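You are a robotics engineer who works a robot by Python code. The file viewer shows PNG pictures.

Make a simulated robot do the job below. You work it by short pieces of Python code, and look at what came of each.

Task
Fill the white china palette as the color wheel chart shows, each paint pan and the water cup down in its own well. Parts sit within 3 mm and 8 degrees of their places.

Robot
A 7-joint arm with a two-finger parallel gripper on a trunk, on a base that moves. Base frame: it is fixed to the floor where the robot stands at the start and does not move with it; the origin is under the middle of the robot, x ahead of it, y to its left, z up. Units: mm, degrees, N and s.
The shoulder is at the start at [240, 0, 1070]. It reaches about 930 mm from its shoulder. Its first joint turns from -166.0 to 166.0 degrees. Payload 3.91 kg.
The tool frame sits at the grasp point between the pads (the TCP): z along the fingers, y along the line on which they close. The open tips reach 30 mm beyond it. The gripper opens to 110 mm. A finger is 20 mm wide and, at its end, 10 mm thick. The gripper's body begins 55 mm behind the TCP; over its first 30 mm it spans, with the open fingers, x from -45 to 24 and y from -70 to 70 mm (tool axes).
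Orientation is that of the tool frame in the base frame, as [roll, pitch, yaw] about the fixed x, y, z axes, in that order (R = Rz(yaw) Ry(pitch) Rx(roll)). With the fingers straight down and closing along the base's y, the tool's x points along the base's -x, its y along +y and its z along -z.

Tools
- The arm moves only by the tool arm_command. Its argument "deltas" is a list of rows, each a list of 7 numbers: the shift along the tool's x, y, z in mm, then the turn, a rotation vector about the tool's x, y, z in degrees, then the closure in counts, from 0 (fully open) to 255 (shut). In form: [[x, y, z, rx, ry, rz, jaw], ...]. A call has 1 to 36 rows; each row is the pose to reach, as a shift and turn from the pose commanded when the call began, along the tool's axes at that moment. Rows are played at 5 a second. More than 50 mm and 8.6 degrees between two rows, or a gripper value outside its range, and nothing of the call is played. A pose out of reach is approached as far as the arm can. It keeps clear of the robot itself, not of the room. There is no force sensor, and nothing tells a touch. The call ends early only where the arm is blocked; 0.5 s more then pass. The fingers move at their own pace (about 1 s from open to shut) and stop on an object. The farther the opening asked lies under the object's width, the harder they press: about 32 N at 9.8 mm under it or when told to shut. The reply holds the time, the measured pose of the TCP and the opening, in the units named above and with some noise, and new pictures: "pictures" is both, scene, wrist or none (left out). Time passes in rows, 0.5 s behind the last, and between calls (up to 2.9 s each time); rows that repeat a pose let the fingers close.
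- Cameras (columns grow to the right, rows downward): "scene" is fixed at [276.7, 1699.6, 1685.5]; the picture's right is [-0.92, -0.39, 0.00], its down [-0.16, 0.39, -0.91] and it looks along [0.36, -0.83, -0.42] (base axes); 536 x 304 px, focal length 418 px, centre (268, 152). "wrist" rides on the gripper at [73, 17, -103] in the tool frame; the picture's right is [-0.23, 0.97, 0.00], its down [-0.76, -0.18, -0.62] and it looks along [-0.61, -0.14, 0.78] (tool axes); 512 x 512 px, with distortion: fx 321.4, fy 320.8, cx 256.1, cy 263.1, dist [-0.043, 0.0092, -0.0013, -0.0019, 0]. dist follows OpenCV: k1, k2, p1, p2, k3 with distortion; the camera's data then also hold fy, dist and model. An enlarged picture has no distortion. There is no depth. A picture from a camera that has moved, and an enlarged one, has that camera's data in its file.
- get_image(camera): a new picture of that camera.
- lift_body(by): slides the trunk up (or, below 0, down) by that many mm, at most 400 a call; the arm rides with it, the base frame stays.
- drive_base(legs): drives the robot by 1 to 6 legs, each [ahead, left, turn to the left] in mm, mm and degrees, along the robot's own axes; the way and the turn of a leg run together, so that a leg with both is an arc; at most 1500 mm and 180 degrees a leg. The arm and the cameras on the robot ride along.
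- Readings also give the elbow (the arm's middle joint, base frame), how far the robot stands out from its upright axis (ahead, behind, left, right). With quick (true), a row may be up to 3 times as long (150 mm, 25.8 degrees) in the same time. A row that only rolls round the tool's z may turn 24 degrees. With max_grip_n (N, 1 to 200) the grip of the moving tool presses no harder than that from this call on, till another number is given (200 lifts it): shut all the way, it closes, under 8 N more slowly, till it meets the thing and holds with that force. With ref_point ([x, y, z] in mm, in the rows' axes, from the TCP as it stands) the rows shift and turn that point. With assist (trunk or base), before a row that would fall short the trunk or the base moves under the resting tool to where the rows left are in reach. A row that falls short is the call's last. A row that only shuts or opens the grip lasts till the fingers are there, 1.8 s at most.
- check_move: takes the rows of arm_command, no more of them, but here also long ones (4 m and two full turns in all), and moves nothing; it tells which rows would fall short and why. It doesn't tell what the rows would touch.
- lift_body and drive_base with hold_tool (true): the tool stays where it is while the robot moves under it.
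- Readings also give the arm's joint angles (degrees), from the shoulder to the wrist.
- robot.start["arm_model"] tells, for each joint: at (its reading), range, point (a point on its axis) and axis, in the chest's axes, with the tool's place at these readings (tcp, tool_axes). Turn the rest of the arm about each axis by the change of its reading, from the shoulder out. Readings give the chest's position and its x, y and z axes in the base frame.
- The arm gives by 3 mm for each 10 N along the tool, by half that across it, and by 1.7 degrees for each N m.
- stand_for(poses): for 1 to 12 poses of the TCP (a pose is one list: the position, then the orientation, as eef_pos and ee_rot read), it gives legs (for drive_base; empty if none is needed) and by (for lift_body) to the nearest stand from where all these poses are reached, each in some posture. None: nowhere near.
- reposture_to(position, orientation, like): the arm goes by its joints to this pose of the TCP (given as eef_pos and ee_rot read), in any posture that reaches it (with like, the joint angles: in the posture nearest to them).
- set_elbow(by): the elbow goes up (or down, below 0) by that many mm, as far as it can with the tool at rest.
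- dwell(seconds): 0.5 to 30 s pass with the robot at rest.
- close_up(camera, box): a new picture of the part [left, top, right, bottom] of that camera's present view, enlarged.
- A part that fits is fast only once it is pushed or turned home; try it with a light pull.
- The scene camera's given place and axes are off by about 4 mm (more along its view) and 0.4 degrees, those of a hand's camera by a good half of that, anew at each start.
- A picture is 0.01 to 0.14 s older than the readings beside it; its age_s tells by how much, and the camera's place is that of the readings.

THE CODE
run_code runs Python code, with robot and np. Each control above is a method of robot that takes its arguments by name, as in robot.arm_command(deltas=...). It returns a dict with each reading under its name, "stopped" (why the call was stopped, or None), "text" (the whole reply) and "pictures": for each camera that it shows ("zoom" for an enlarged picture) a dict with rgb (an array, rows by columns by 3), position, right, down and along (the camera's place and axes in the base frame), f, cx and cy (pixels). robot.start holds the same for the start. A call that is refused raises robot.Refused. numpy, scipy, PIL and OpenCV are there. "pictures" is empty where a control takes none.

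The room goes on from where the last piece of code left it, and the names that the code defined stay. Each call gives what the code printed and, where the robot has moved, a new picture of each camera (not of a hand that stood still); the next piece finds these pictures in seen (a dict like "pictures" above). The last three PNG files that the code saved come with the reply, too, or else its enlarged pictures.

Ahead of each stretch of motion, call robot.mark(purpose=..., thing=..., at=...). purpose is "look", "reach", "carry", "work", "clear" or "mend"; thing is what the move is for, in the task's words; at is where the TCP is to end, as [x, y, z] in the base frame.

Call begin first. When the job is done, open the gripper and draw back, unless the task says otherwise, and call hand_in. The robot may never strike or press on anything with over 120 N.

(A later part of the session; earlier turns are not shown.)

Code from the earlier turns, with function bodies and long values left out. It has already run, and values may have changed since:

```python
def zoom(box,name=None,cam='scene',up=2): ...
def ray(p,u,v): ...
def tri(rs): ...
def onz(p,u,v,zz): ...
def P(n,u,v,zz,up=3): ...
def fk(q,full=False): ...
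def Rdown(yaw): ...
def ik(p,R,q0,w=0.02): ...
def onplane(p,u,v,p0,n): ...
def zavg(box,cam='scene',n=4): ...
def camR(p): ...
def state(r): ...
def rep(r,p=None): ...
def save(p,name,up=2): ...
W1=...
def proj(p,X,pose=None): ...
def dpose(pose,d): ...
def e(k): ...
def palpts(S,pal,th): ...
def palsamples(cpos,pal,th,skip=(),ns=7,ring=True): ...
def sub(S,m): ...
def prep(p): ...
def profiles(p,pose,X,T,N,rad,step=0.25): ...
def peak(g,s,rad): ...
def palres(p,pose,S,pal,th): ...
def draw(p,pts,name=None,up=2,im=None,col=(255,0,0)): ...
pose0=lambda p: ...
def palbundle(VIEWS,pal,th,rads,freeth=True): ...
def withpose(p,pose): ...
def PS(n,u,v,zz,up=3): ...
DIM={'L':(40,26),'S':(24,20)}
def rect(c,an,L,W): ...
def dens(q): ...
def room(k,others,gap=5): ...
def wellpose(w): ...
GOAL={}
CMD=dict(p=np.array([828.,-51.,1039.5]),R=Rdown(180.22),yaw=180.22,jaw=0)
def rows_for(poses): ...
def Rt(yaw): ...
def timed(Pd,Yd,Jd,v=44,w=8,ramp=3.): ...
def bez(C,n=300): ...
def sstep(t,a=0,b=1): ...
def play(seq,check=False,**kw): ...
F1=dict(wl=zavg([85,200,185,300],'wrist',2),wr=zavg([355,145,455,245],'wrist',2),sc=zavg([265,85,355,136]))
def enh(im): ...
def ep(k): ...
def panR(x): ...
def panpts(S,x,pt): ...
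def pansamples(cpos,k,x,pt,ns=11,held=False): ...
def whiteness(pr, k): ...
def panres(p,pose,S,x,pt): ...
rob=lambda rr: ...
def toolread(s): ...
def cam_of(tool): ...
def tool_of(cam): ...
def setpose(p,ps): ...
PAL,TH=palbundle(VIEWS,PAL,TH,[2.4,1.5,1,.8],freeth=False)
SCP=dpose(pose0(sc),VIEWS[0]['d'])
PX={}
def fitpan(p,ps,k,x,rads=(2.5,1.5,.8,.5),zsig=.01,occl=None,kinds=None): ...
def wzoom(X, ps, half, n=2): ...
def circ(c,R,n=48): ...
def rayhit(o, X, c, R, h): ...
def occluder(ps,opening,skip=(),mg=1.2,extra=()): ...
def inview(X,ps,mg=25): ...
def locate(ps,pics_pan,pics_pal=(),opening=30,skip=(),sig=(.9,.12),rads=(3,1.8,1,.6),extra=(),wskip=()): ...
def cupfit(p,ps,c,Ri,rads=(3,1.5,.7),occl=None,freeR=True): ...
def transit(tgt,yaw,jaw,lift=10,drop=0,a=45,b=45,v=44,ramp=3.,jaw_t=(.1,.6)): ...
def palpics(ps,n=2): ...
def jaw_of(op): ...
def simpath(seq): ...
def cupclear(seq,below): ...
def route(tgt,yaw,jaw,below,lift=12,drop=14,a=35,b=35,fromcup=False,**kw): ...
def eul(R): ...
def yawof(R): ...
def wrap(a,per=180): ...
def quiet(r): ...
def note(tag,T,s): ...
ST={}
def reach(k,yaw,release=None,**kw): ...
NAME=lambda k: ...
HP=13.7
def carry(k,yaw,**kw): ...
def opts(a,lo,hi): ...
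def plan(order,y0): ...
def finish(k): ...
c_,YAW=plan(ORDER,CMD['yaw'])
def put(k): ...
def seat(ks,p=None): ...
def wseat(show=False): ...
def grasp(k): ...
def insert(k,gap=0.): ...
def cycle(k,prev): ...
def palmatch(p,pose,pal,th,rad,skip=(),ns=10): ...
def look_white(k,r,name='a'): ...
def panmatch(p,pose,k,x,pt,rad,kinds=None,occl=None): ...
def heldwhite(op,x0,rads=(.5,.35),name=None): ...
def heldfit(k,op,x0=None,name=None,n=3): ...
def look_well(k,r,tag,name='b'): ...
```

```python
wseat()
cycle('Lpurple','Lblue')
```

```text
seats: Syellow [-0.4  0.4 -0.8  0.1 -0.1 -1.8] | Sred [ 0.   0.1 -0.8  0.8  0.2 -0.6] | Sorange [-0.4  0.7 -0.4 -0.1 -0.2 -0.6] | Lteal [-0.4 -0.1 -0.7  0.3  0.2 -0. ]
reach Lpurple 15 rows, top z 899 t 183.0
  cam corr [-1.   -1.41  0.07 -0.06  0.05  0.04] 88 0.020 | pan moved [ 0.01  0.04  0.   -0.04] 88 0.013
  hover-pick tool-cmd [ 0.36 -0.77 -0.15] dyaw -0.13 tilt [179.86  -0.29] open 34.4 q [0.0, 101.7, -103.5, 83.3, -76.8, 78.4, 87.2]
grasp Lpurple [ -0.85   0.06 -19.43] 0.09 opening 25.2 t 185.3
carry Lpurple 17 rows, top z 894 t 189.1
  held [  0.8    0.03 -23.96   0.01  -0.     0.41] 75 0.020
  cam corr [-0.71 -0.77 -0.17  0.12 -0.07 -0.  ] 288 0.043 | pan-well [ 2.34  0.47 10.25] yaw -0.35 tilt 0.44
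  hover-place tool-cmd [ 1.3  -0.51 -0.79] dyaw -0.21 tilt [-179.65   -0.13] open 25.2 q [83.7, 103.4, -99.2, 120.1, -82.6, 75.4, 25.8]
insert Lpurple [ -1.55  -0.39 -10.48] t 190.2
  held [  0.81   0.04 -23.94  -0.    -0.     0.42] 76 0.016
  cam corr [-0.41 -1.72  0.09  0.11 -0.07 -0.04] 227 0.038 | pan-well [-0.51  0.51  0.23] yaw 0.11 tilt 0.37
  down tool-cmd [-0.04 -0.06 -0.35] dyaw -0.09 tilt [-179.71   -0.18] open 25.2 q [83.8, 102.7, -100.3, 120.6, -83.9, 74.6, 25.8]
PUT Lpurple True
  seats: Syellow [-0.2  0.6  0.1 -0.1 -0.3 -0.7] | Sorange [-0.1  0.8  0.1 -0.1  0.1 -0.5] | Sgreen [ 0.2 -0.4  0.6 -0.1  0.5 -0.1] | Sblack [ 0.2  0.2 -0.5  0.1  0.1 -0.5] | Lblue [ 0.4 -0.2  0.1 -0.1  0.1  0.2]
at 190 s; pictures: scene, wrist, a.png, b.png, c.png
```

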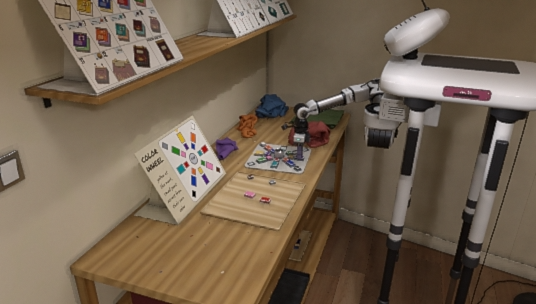

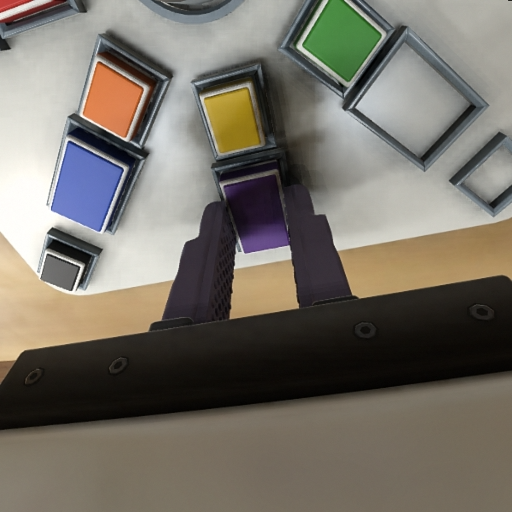

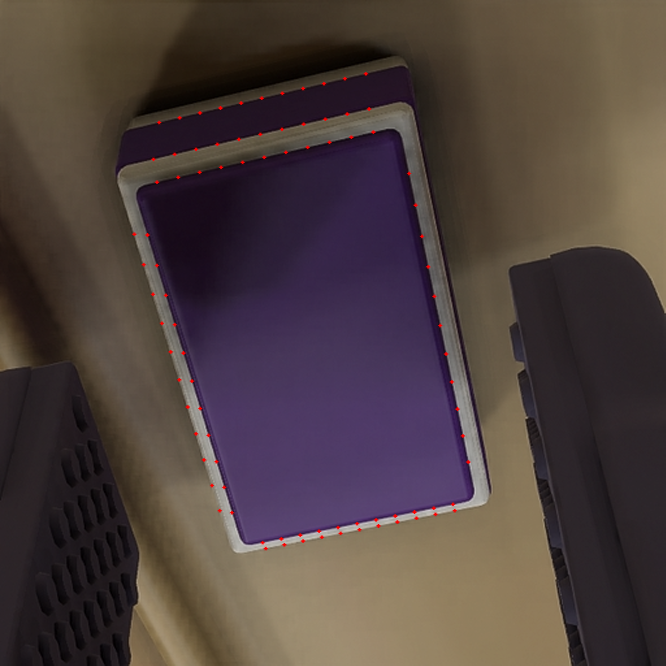

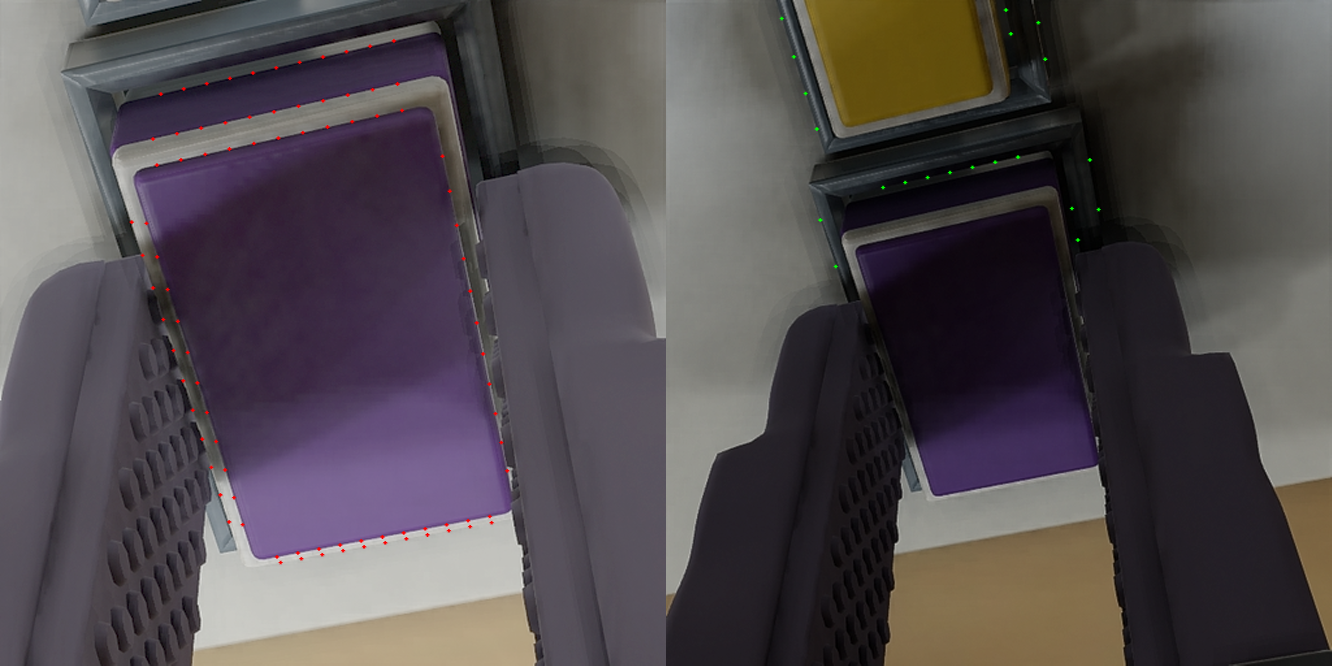

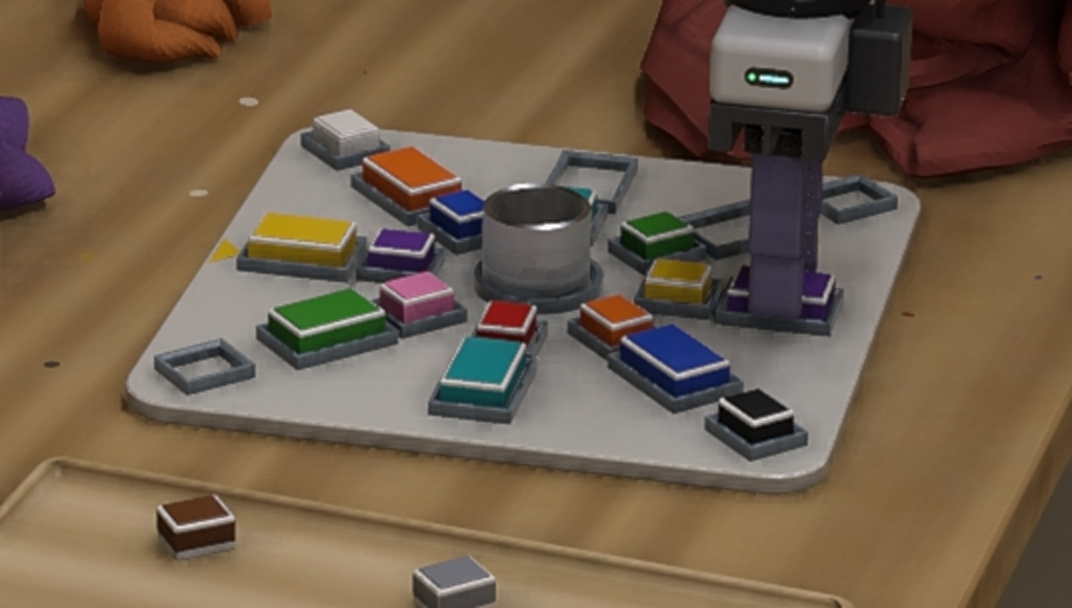

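```python
w0=robot.start['pictures']['wrist']
print('rag peak',tri([ray(withpose(F1['sc'],SCP),1003/3,648/3),ray(w0,244,256)]))
im=w0['rgb'][230:340,130:330];save(im,'a',5)
save(zavg([275,112,345,152],n=2),'b',2)
for u,v in[(150,288),(178,228),(137,150),(60,110),(140,290)]: print('rag foot',onz(withpose(dict(w0),pose0(W1[0])),u,v,805))
```

```text
rag peak (array([ 767.29, -244.71,  903.67]), [np.float64(50.3929735601407), np.float64(50.39297356014048)])
rag foot [1026.   -253.93  805.  ]
rag foot [ 939.76 -176.91  805.  ]
rag foot [ 838.76 -183.33  805.  ]
rag foot [ 784.19 -240.12  805.  ]
rag foot [1026.46 -269.81  805.  ]
at 190 s; pictures: a.png, b.png
```

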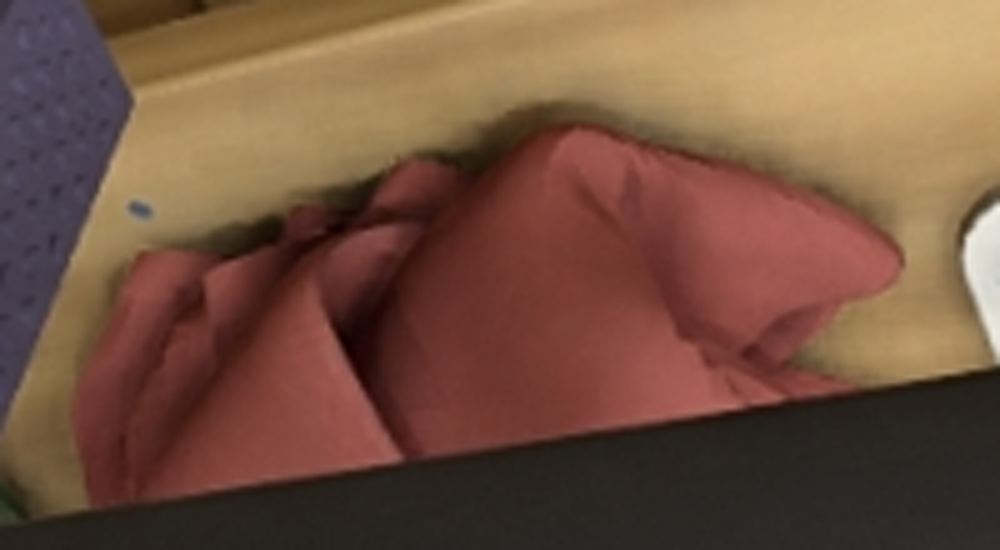

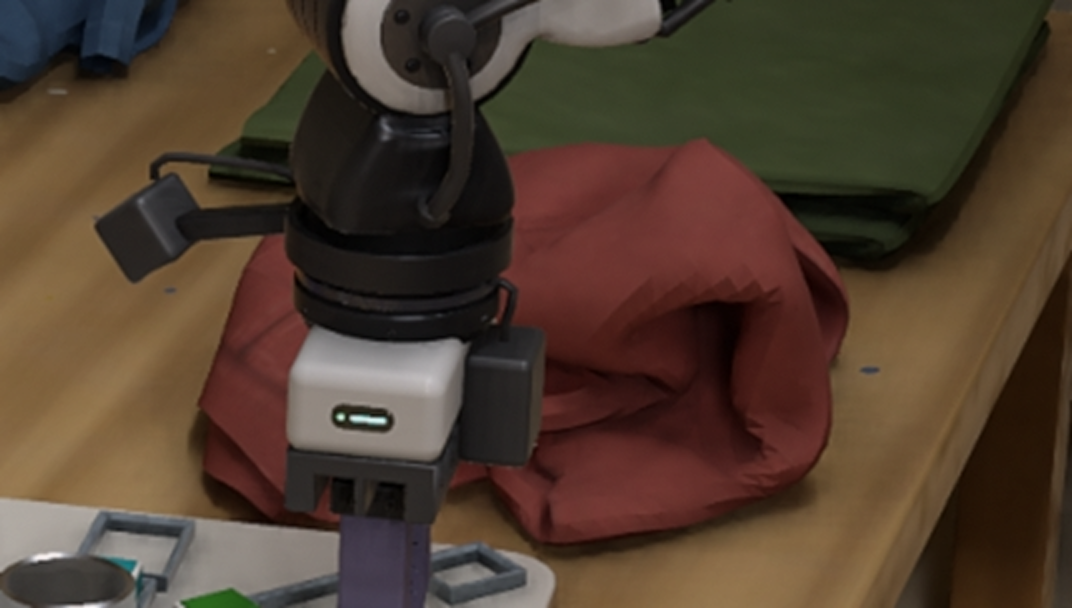

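```python
pr_=withpose(zavg([275,112,345,152],n=1),SCP)
print('far peak',tri([ray(pr_,704/2,139/2),ray(w0,193,286)]))
print('near ridge',tri([ray(pr_,778/2,290/2),ray(w0,245,257)]))
print('near ridge 2',tri([ray(pr_,700/2,275/2),ray(w0,247,270)]))
```

```text
far peak (array([ 801.26, -322.88,  878.07]), [np.float64(38.18069545580318), np.float64(38.18069545580309)])
near ridge (array([ 761.79, -248.82,  867.95]), [np.float64(23.581152745280257), np.float64(23.58115274528029)])
near ridge 2 (array([ 788.51, -253.26,  863.99]), [np.float64(27.029169025437024), np.float64(27.02916902543688)])
at 190 s; pictures: 832_zoom.png
```

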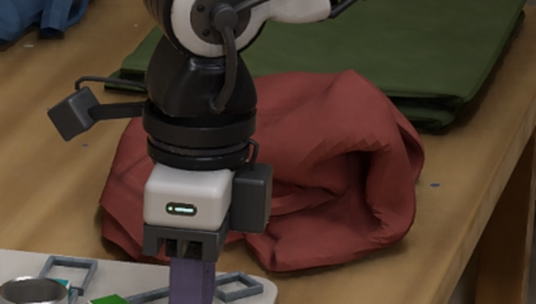

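```python
cycle('Lred','Lpurple')
```

```text
reach Lred 14 rows, top z 899 t 194.1
  cam corr [-0.62 -0.54  0.28 -0.02  0.04  0.02] 88 0.019 | pan moved [ 0.01  0.01 -0.   -0.11] 88 0.013
  hover-pick tool-cmd [-0.99  0.29 -0.09] dyaw 0.26 tilt [-179.97    0.14] open 34.4 q [23.2, 105.8, -100.4, 114.1, -79.3, 74.3, 84.3]
grasp Lred [  0.22  -0.74 -19.47] -0.36 opening 25.9 t 196.1
carry Lred 17 rows, top z 904 t 199.9
  held [ -0.21   0.04 -23.53  -0.02  -0.01   0.18] 75 0.026
  cam corr [ 0.13 -0.25 -0.12  0.05  0.13 -0.  ] 352 0.043 | pan-well [-1.07 -1.98  9.53] yaw -0.19 tilt 0.40
  hover-place tool-cmd [-1.33 -2.19 -1.95] dyaw -0.02 tilt [-179.89    0.21] open 25.3 q [72.7, 95.8, -96.8, 90.5, -84.5, 83.2, -81.6]
insert Lred [  0.42   1.12 -10.21] t 200.9
  held [ -0.21   0.04 -23.55  -0.03  -0.01   0.12] 77 0.018
  cam corr [ 0.86 -0.41 -1.01 -0.03  0.14  0.05] 314 0.035 | pan-well [0.23 0.21 0.66] yaw -0.25 tilt 0.28
  down tool-cmd [-0.44 -1.17 -0.58] dyaw -0.26 tilt [-179.89    0.14] open 25.3 q [72.3, 95.1, -97.4, 90.4, -85.0, 82.5, -81.3]
PUT Lred True
  seats: Steal [-0.1  0.4  0.3  0.1 -0.2 -0.6] | Sblue [ 0.2 -0.5 -0.2 -0.  -0.4 -1.7] | Sgreen [-0.  -0.4  0.1  0.1  0.1 -0.6] | Lorange [-0.  -0.2  0.9  0.1  0.2  0.4]
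at 201 s; pictures: scene, wrist, a.png, b.png, c.png
```

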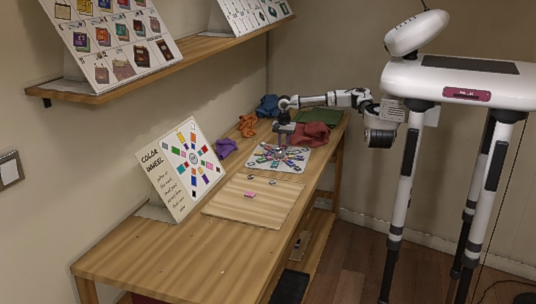

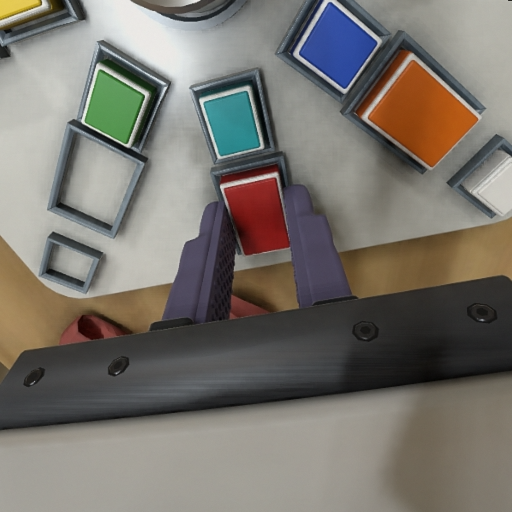

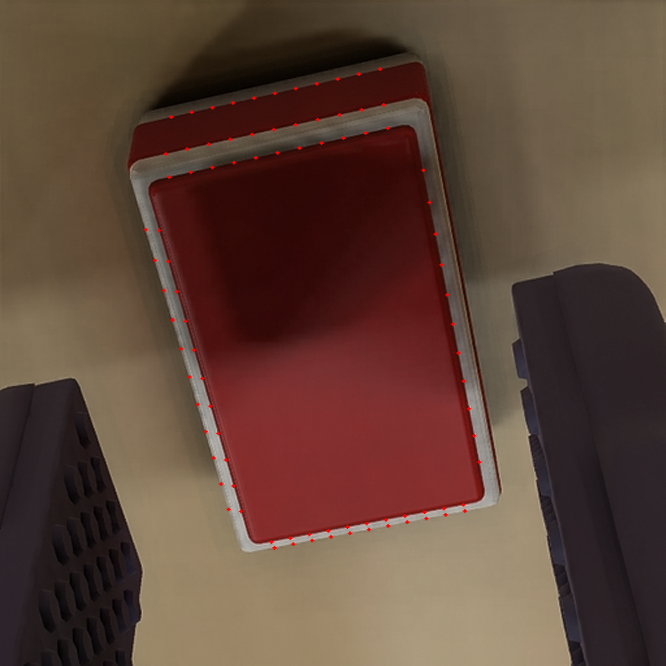

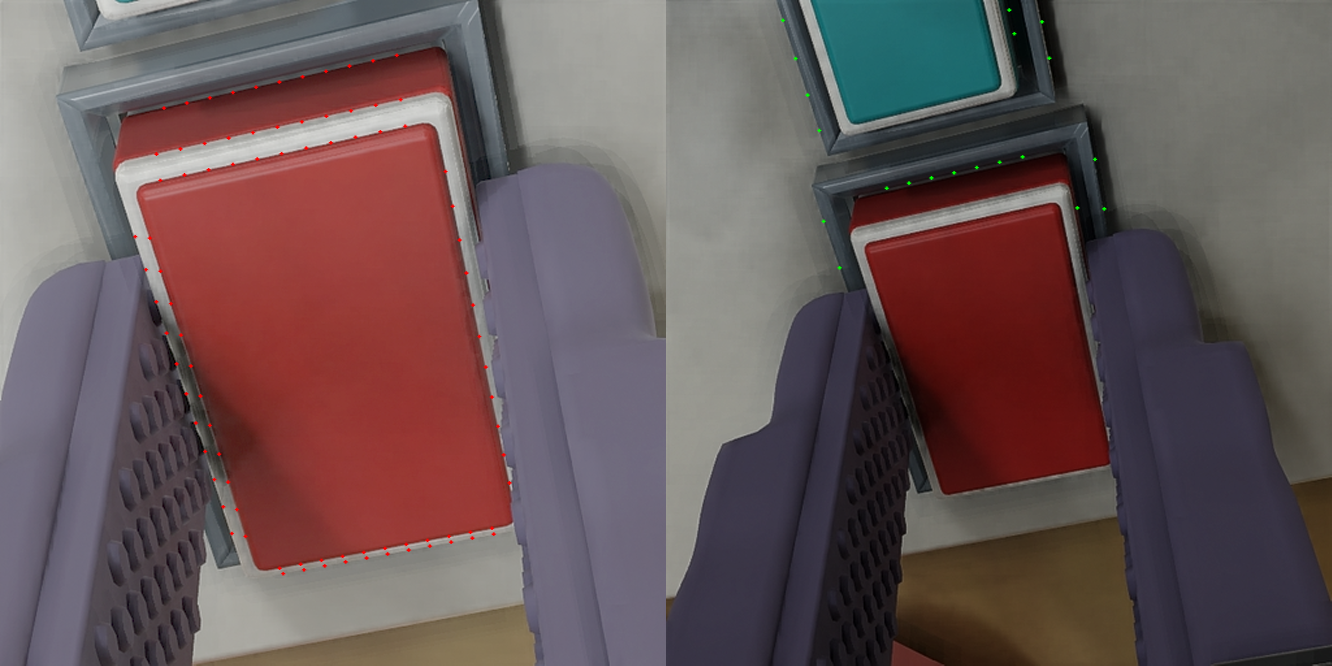

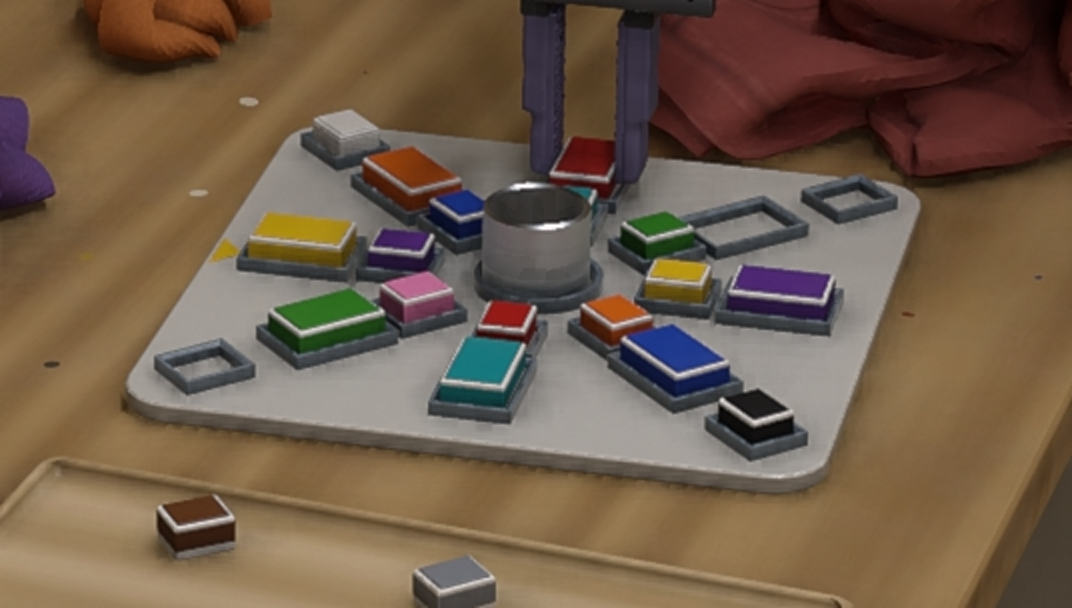

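```python
cycle('Sbrown','Lred')
save(zavg([275,112,345,152],n=2),'d',2)
```

```text
reach Sbrown 12 rows, top z 902 t 204.6
  cam corr [-0.02 -0.53  0.04 -0.02  0.    0.01] 88 0.024 | pan moved [-0.    0.01  0.    0.02] 87 0.023
  hover-pick tool-cmd [ 0.47 -0.95 -1.9 ] dyaw 0.07 tilt [-179.8     0.08] open 29.0 q [38.6, 99.3, -98.7, 98.1, -81.8, 80.2, 11.8]
grasp Sbrown [ -0.71   0.03 -18.3 ] -0.05 opening 19.3 t 206.6
carry Sbrown 13 rows, top z 894 t 209.6
  held [  0.92  -0.02 -24.12   0.01  -0.     0.04] 59 0.015
  cam corr [-0.74 -0.25 -0.86  0.06  0.02  0.  ] 142 0.039 | pan-well [-1.   -0.24  9.16] yaw -0.25 tilt 0.08
  hover-place tool-cmd [-1.85 -1.64 -1.72] dyaw -0.11 tilt [-179.94   -0.08] open 19.1 q [90.0, 98.8, -97.8, 107.9, -83.9, 79.9, -36.9]
insert Sbrown [ 0.07 -0.3  -9.74] t 210.5
  held [  0.91   0.   -24.14   0.01  -0.     0.07] 59 0.015
  cam corr [ 0.18 -1.3  -0.41  0.04 -0.01  0.02] 137 0.049 | pan-well [-0.02  0.16 -0.03] yaw 0.07 tilt 0.04
  down tool-cmd [-0.96 -0.91 -1.15] dyaw -0.04 tilt [179.97  -0.1 ] open 19.1 q [89.7, 98.2, -98.6, 107.8, -84.7, 79.2, -37.0]
PUT Sbrown True
  seats:
at 211 s; pictures: scene, wrist, b.png, c.png, d.png
```

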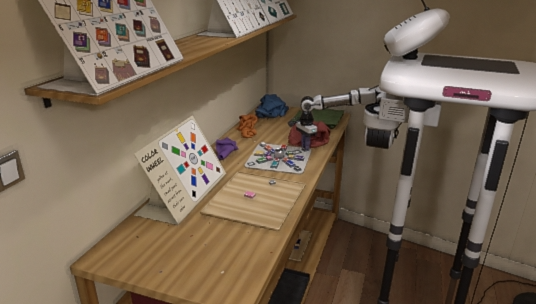

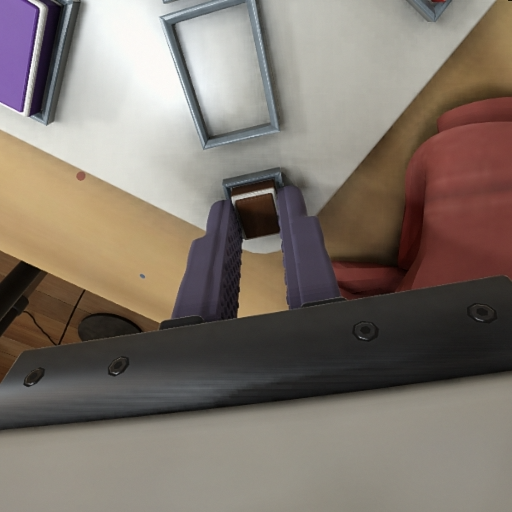

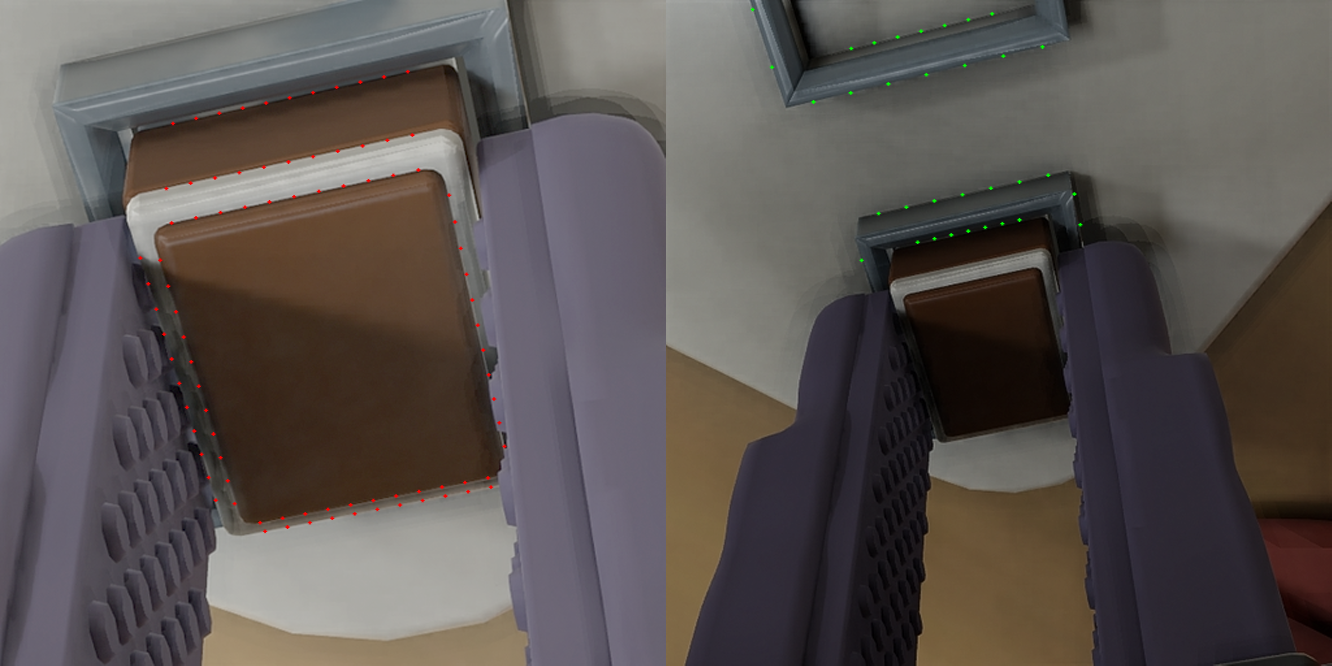

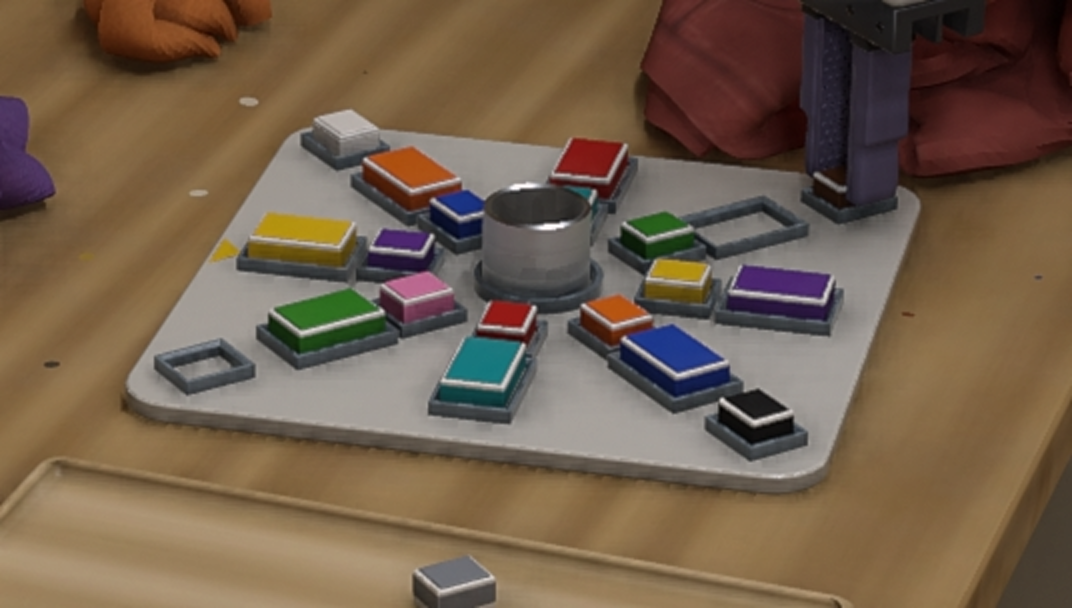

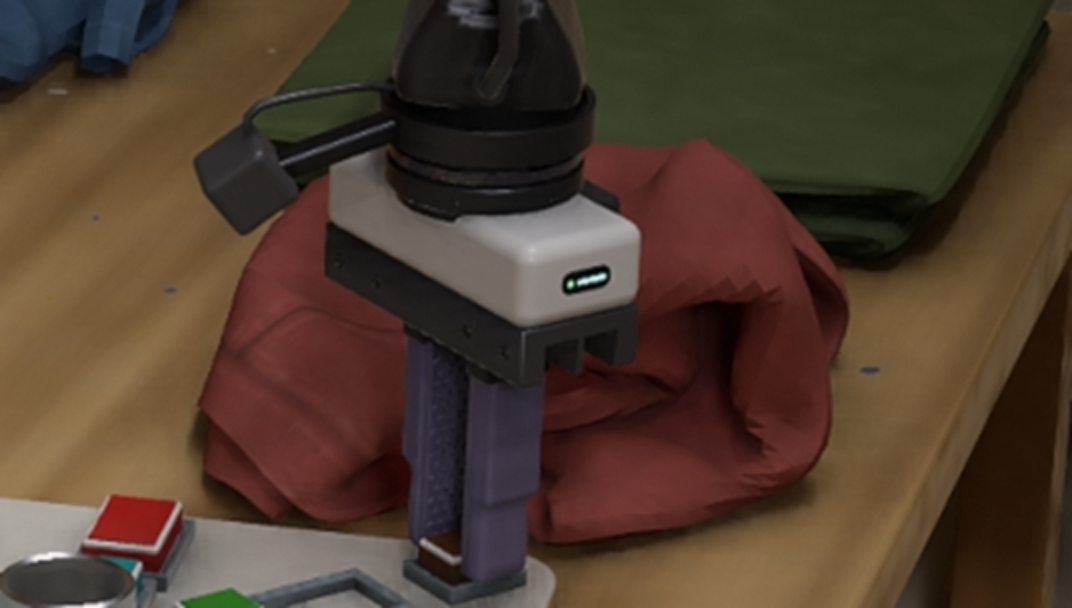

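```python
cycle('Lpink','Sbrown')
```

```text
reach Lpink 16 rows, top z 899 t 214.9
  cam corr [-0.63 -0.44 -0.12 -0.02  0.02  0.01] 87 0.031 | pan moved [ 0.02  0.02  0.   -0.02] 88 0.023
  hover-pick tool-cmd [-0.24 -1.03 -1.14] dyaw -0.20 tilt [179.98   0.23] open 33.7 q [22.7, 104.3, -102.2, 101.7, -77.8, 75.5, 80.9]
grasp Lpink [ -0.22   0.12 -18.79] 0.18 opening 25.3 t 217.3
carry Lpink 15 rows, top z 894 t 220.8
  held [ -0.44  -0.01 -24.26  -0.01  -0.01  -0.17] 70 0.019
  cam corr [-0.61 -1.45 -0.22  0.09  0.02 -0.05] 166 0.024 | pan-well [-1.62 -1.64  9.78] yaw -0.10 tilt 0.14
  hover-place tool-cmd [-1.57 -1.91 -0.96] dyaw 0.07 tilt [-179.87    0.12] open 25.3 q [82.9, 99.2, -98.2, 107.3, -83.7, 79.7, -30.7]
insert Lpink [  0.86   0.96 -10.04] t 221.8
  held [ -0.33  -0.01 -24.11  -0.02  -0.    -0.29] 69 0.045
  cam corr [-0.49 -1.2  -0.85  0.04  0.02 -0.07] 159 0.020 | pan-well [0.62 0.51 1.17] yaw -0.10 tilt 0.10
  down tool-cmd [-0.23 -0.73  0.32] dyaw -0.03 tilt [-179.9     0.27] open 25.3 q [82.2, 98.5, -99.1, 107.0, -84.5, 79.2, -30.3]
PUT Lpink True
  seats: Syellow [-0.3  0.6 -0.   0.  -0.  -0.7] | Steal [ 0.   0.4 -0.1 -0.1 -0.5 -1.8] | Sgreen [ 0.  -0.4  0.3 -0.1 -0.2 -0.5] | Lpurple [-0.4  0.4  0.2 -0.  -0.   0.1] | Lred [ 0.2  0.6  0.9 -0.4  0.2  0.4]
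at 222 s; pictures: scene, wrist, a.png, b.png, c.png
```

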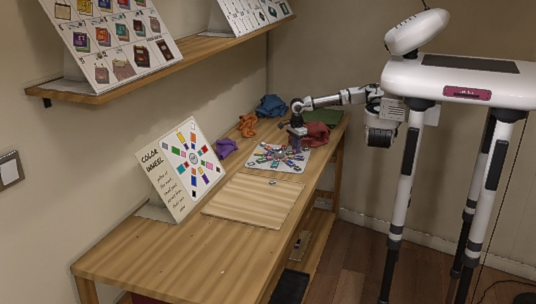

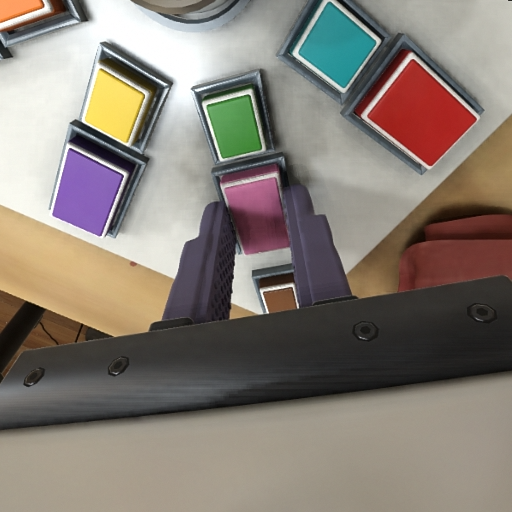

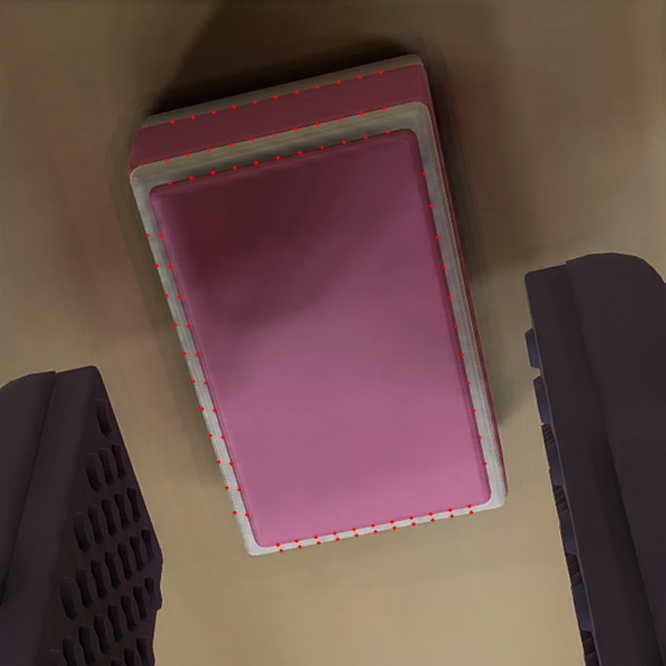

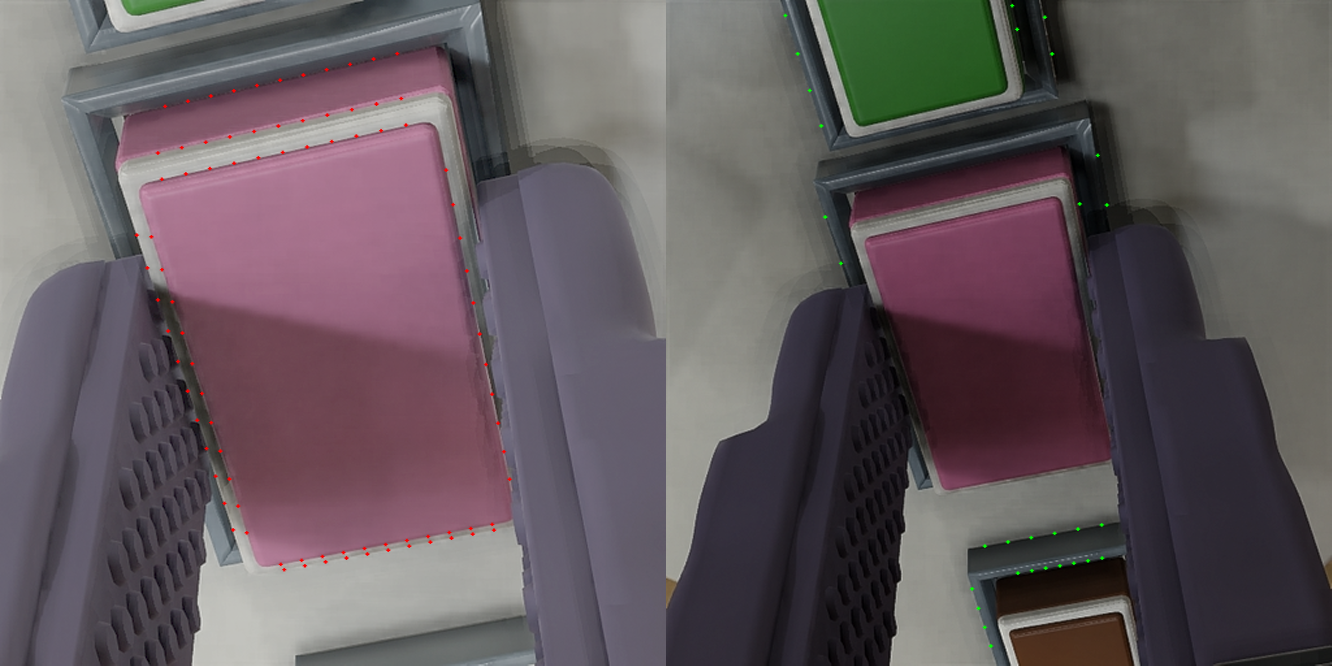

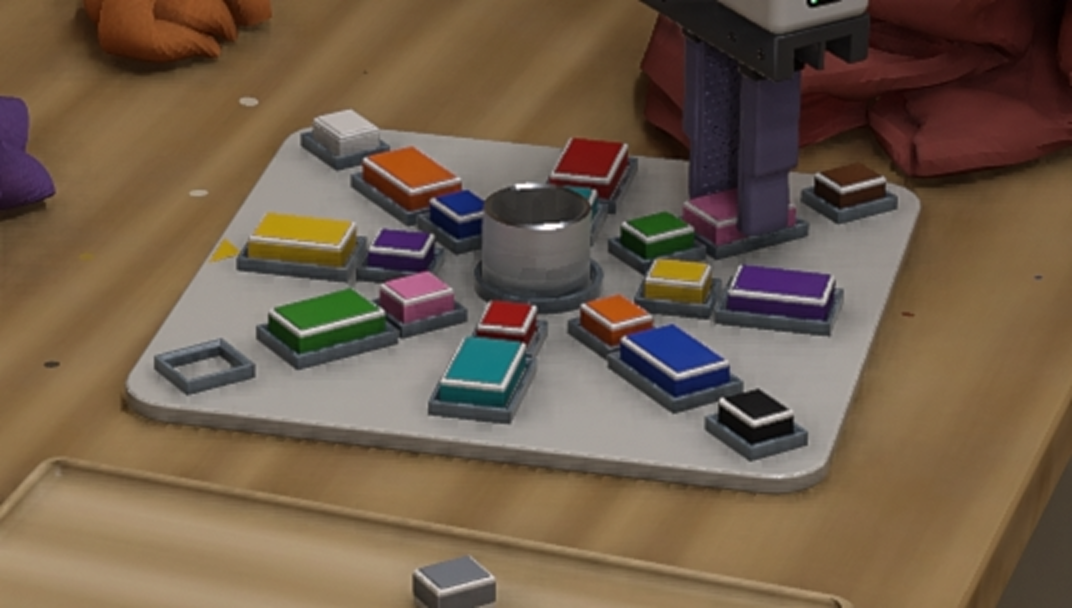

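```python
play([(CMD['p']-[.3,.3,1.0],CMD['yaw'],255)])
ok=reach('Sgray',YAW['Sgray'][0],release=finish('Lpink'))
if ok and grasp('Sgray'): print(carry('Sgray',54.1))
save(np.hstack([ST['im_held'],ST['im_well']]),'b',1);save(zavg([234,133,324,184],n=2),'c',2)
```

```text
reach Sgray 12 rows, top z 899 t 225.9
  cam corr [ 0.26 -0.67  0.14 -0.03 -0.01  0.02] 88 0.029 | pan moved [-0.    0.02  0.   -0.05] 82 0.020
  hover-pick tool-cmd [-0.53 -1.39 -0.66] dyaw -0.15 tilt [179.77  -0.07] open 29.4 q [46.0, 103.3, -98.3, 120.0, -82.6, 76.3, 20.8]
grasp Sgray [ -0.27   0.4  -19.1 ] 0.11 opening 19.0 t 228.3
carry Sgray 9 rows, top z 894 t 230.5
  held [  0.39  -0.02 -23.96   0.03   0.     0.21] 59 0.013
  cam corr [-0.25 -1.    0.03 -0.04 -0.    0.01] 60 0.023 | pan-well [-0.22 -0.04  9.02] yaw -0.15 tilt 0.28
  hover-place tool-cmd [-0.64 -0.97 -2.02] dyaw -0.04 tilt [-179.83    0.01] open 19.0 q [46.2, 97.9, -99.8, 86.9, -81.4, 80.7, -14.4]
False
at 231 s; pictures: scene, wrist, a.png, b.png, c.png
```

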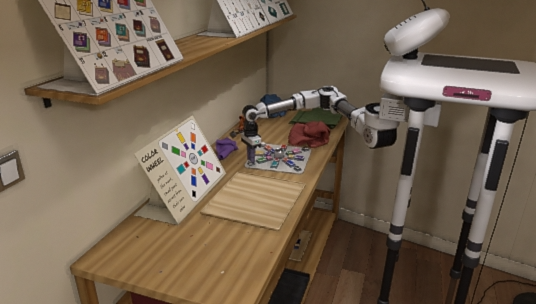

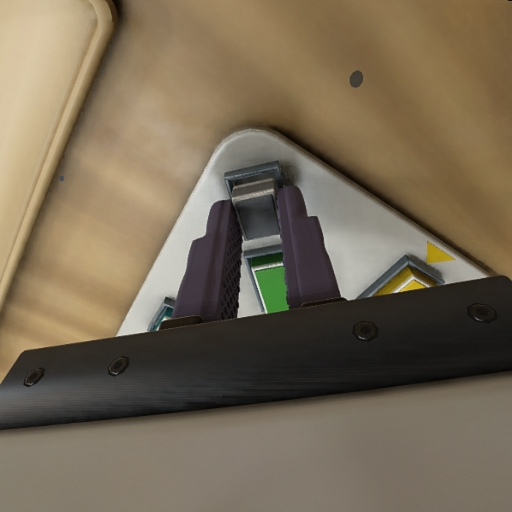

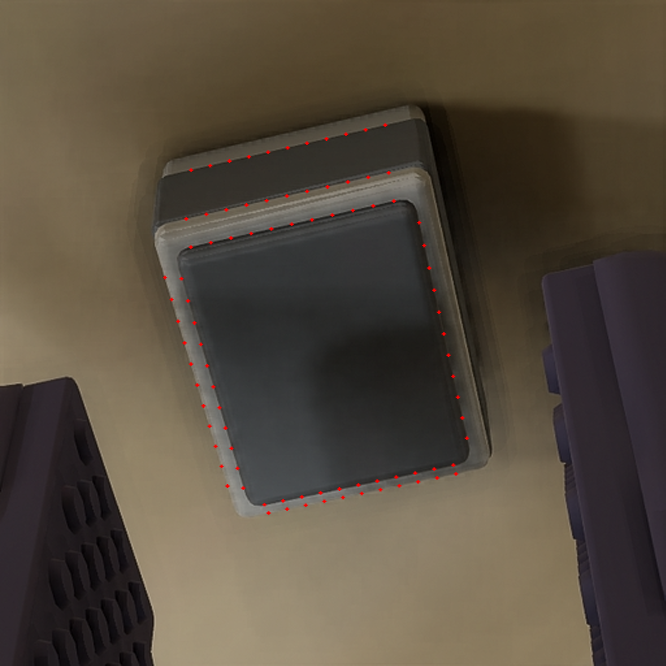

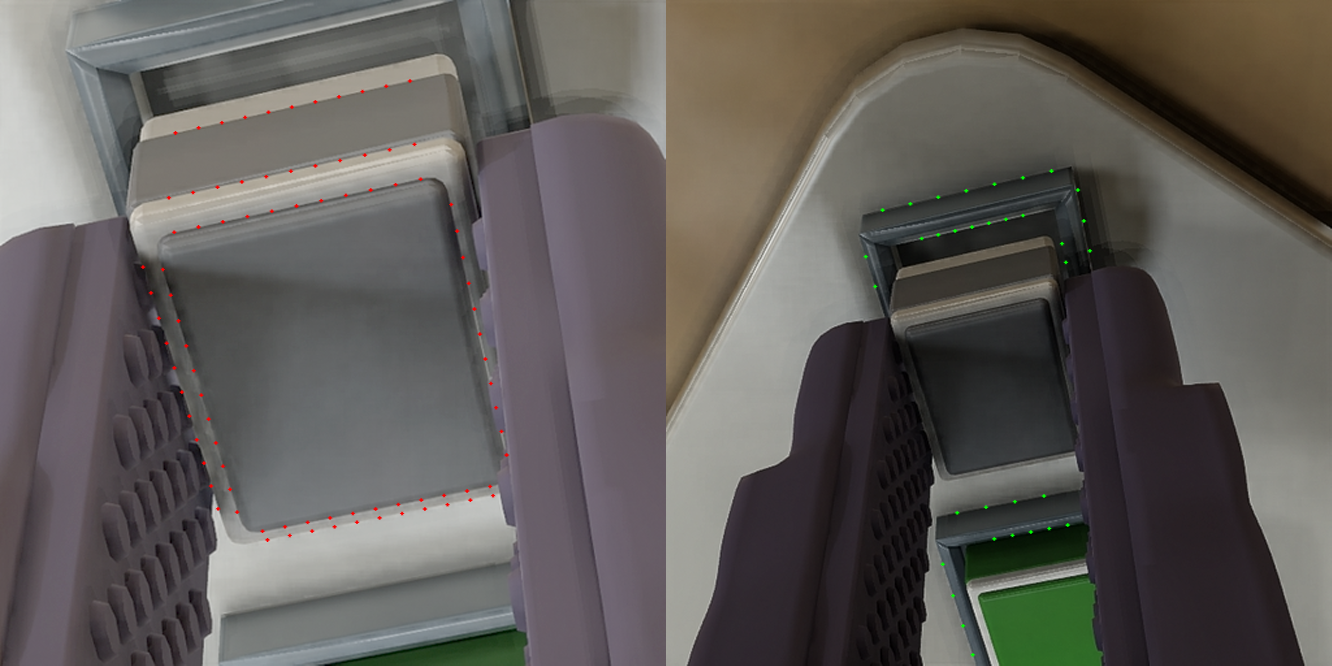

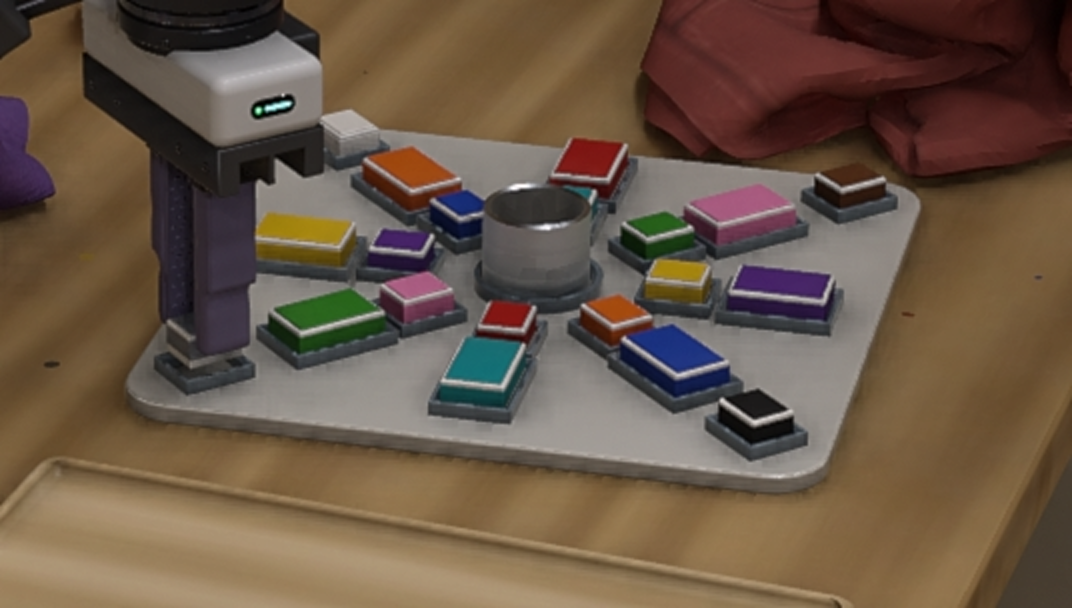

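```python
insert('Sgray')
save(np.hstack([ST['im_held'],ST['im_well']]),'b',1);save(zavg([234,133,324,184],n=2),'c',2)
```

```text
insert Sgray [-0.02 -0.12 -9.72] t 231.8
  held [  0.38  -0.02 -23.98   0.03   0.     0.2 ] 56 0.011
  cam corr [-0.16 -0.37 -0.24 -0.    0.02 -0.01] 35 0.023 | pan-well [0.64 0.28 0.72] yaw -0.16 tilt 0.20
  down tool-cmd [ 0.19 -0.54 -0.58] dyaw -0.19 tilt [-179.86   -0.06] open 19.0 q [45.9, 97.2, -100.4, 86.6, -82.0, 80.1, -14.4]
at 232 s; pictures: scene, wrist, b.png, c.png
```

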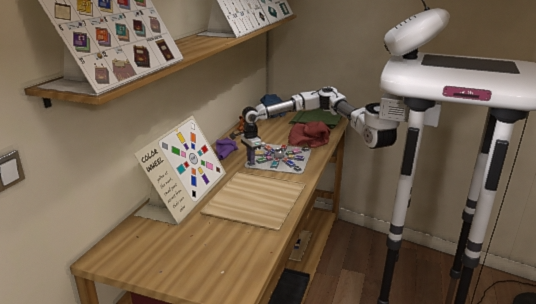

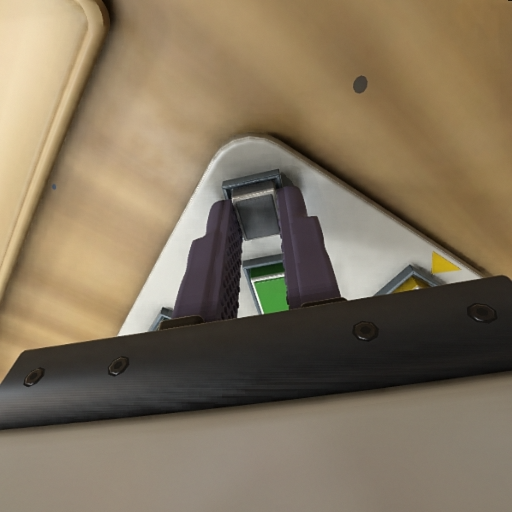

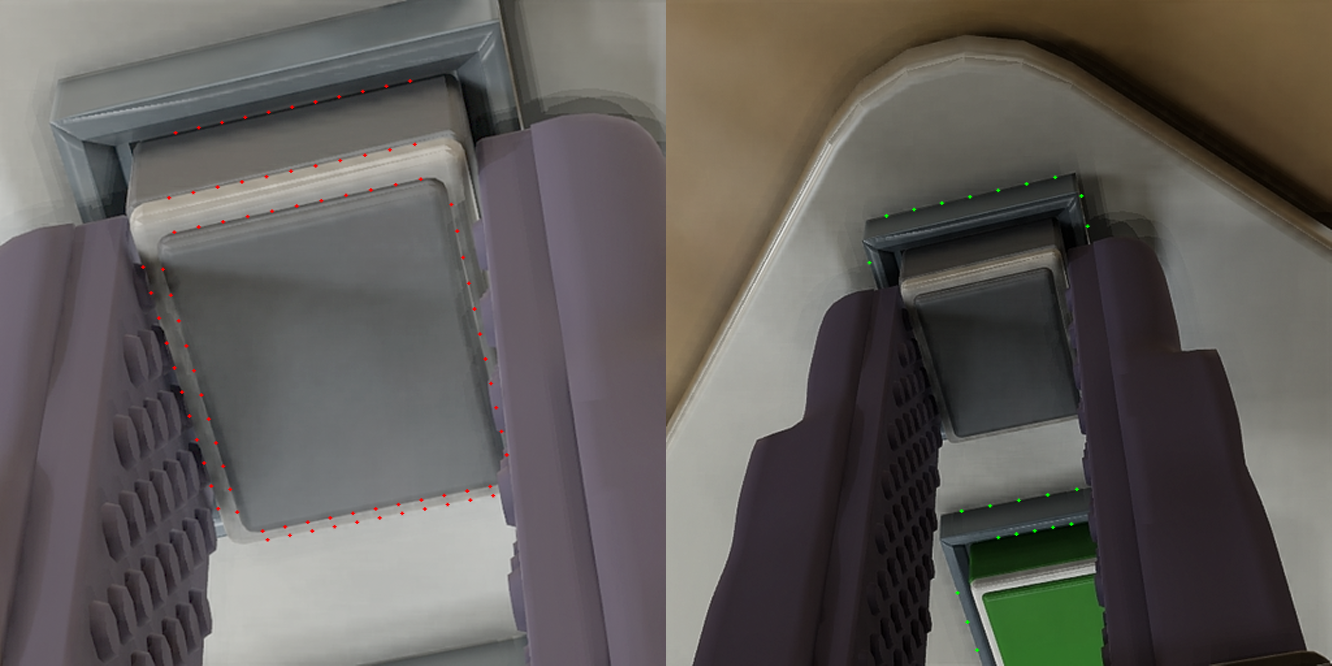

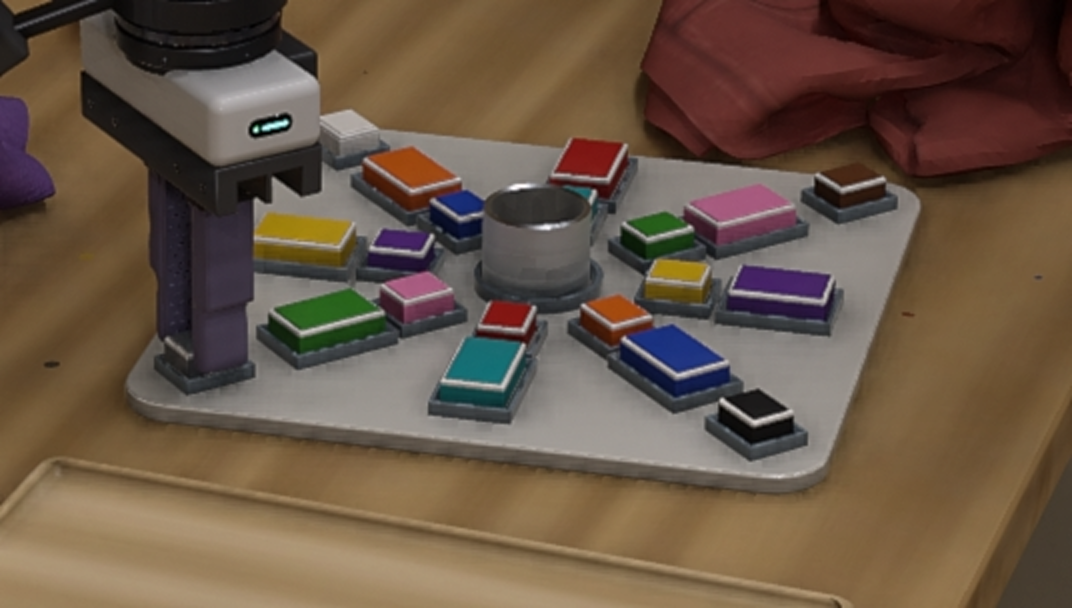

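```python
rel=finish('Sgray');tgt=np.array([975,90,1030.])
robot.mark(purpose='clear',thing=rel[0],at=list(tgt))
P0=CMD['p'].copy();Pd=np.r_[np.linspace(P0,P0+[0,0,25],20),bez([P0+[0,0,25],P0+[0,0,100],tgt+[20,10,-40],tgt])]
j0=jaw_of(rel[1]);u=sstep(Pd[:,2],P0[2]+30,P0[2]+150)
seq=[(P0,CMD['yaw'],j0)]+timed(Pd,np.full(len(Pd),CMD['yaw']),j0*(1-u))
print(play(seq,check=True))
r=play(seq);print(r['text']);s=quiet(r);ps=cam_of(toolread(s))
PF=[]
for b in ([110,30,400,320],[110,60,270,220],[240,40,400,200],[150,160,310,320],[250,150,410,310],[180,10,340,170]):
    p=zavg(b,'wrist',3);setpose(p,ps);PF.append(p)
save(PF[0],'a',2);FS=zavg([234,133,324,184],n=4);save(FS,'b',3)
```

```text
every row is in reach
time: 234.3
eef_pos: [974.7, 90.2, 1028.6]
ee_rot: [179.8, -0.1, 53.9]
opening: 110.0
joint angles: [57.4, 111.4, -85.2, 94.9, -68.5, 92.5, -14.8]
elbow: [675.0, -112.1, 1204.3]
joints allow a turn about the tool's z of: [190.0, -160.0]
trunk travel left (down, up): [-585.0, 98.0]
robot x, y, heading: [225.5, 145.7, -0.1]
stands out: [833.0, 340.0, 340.0, 340.0]
chest position: [363.8, 149.6, 1069.9]
chest axes: [[1.0, 0.0038, -0.0001], [-0.0038, 1.0, 0.0], [0.0001, 0.0, 1.0]]
at 234 s; pictures: scene, wrist, a.png, b.png
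```

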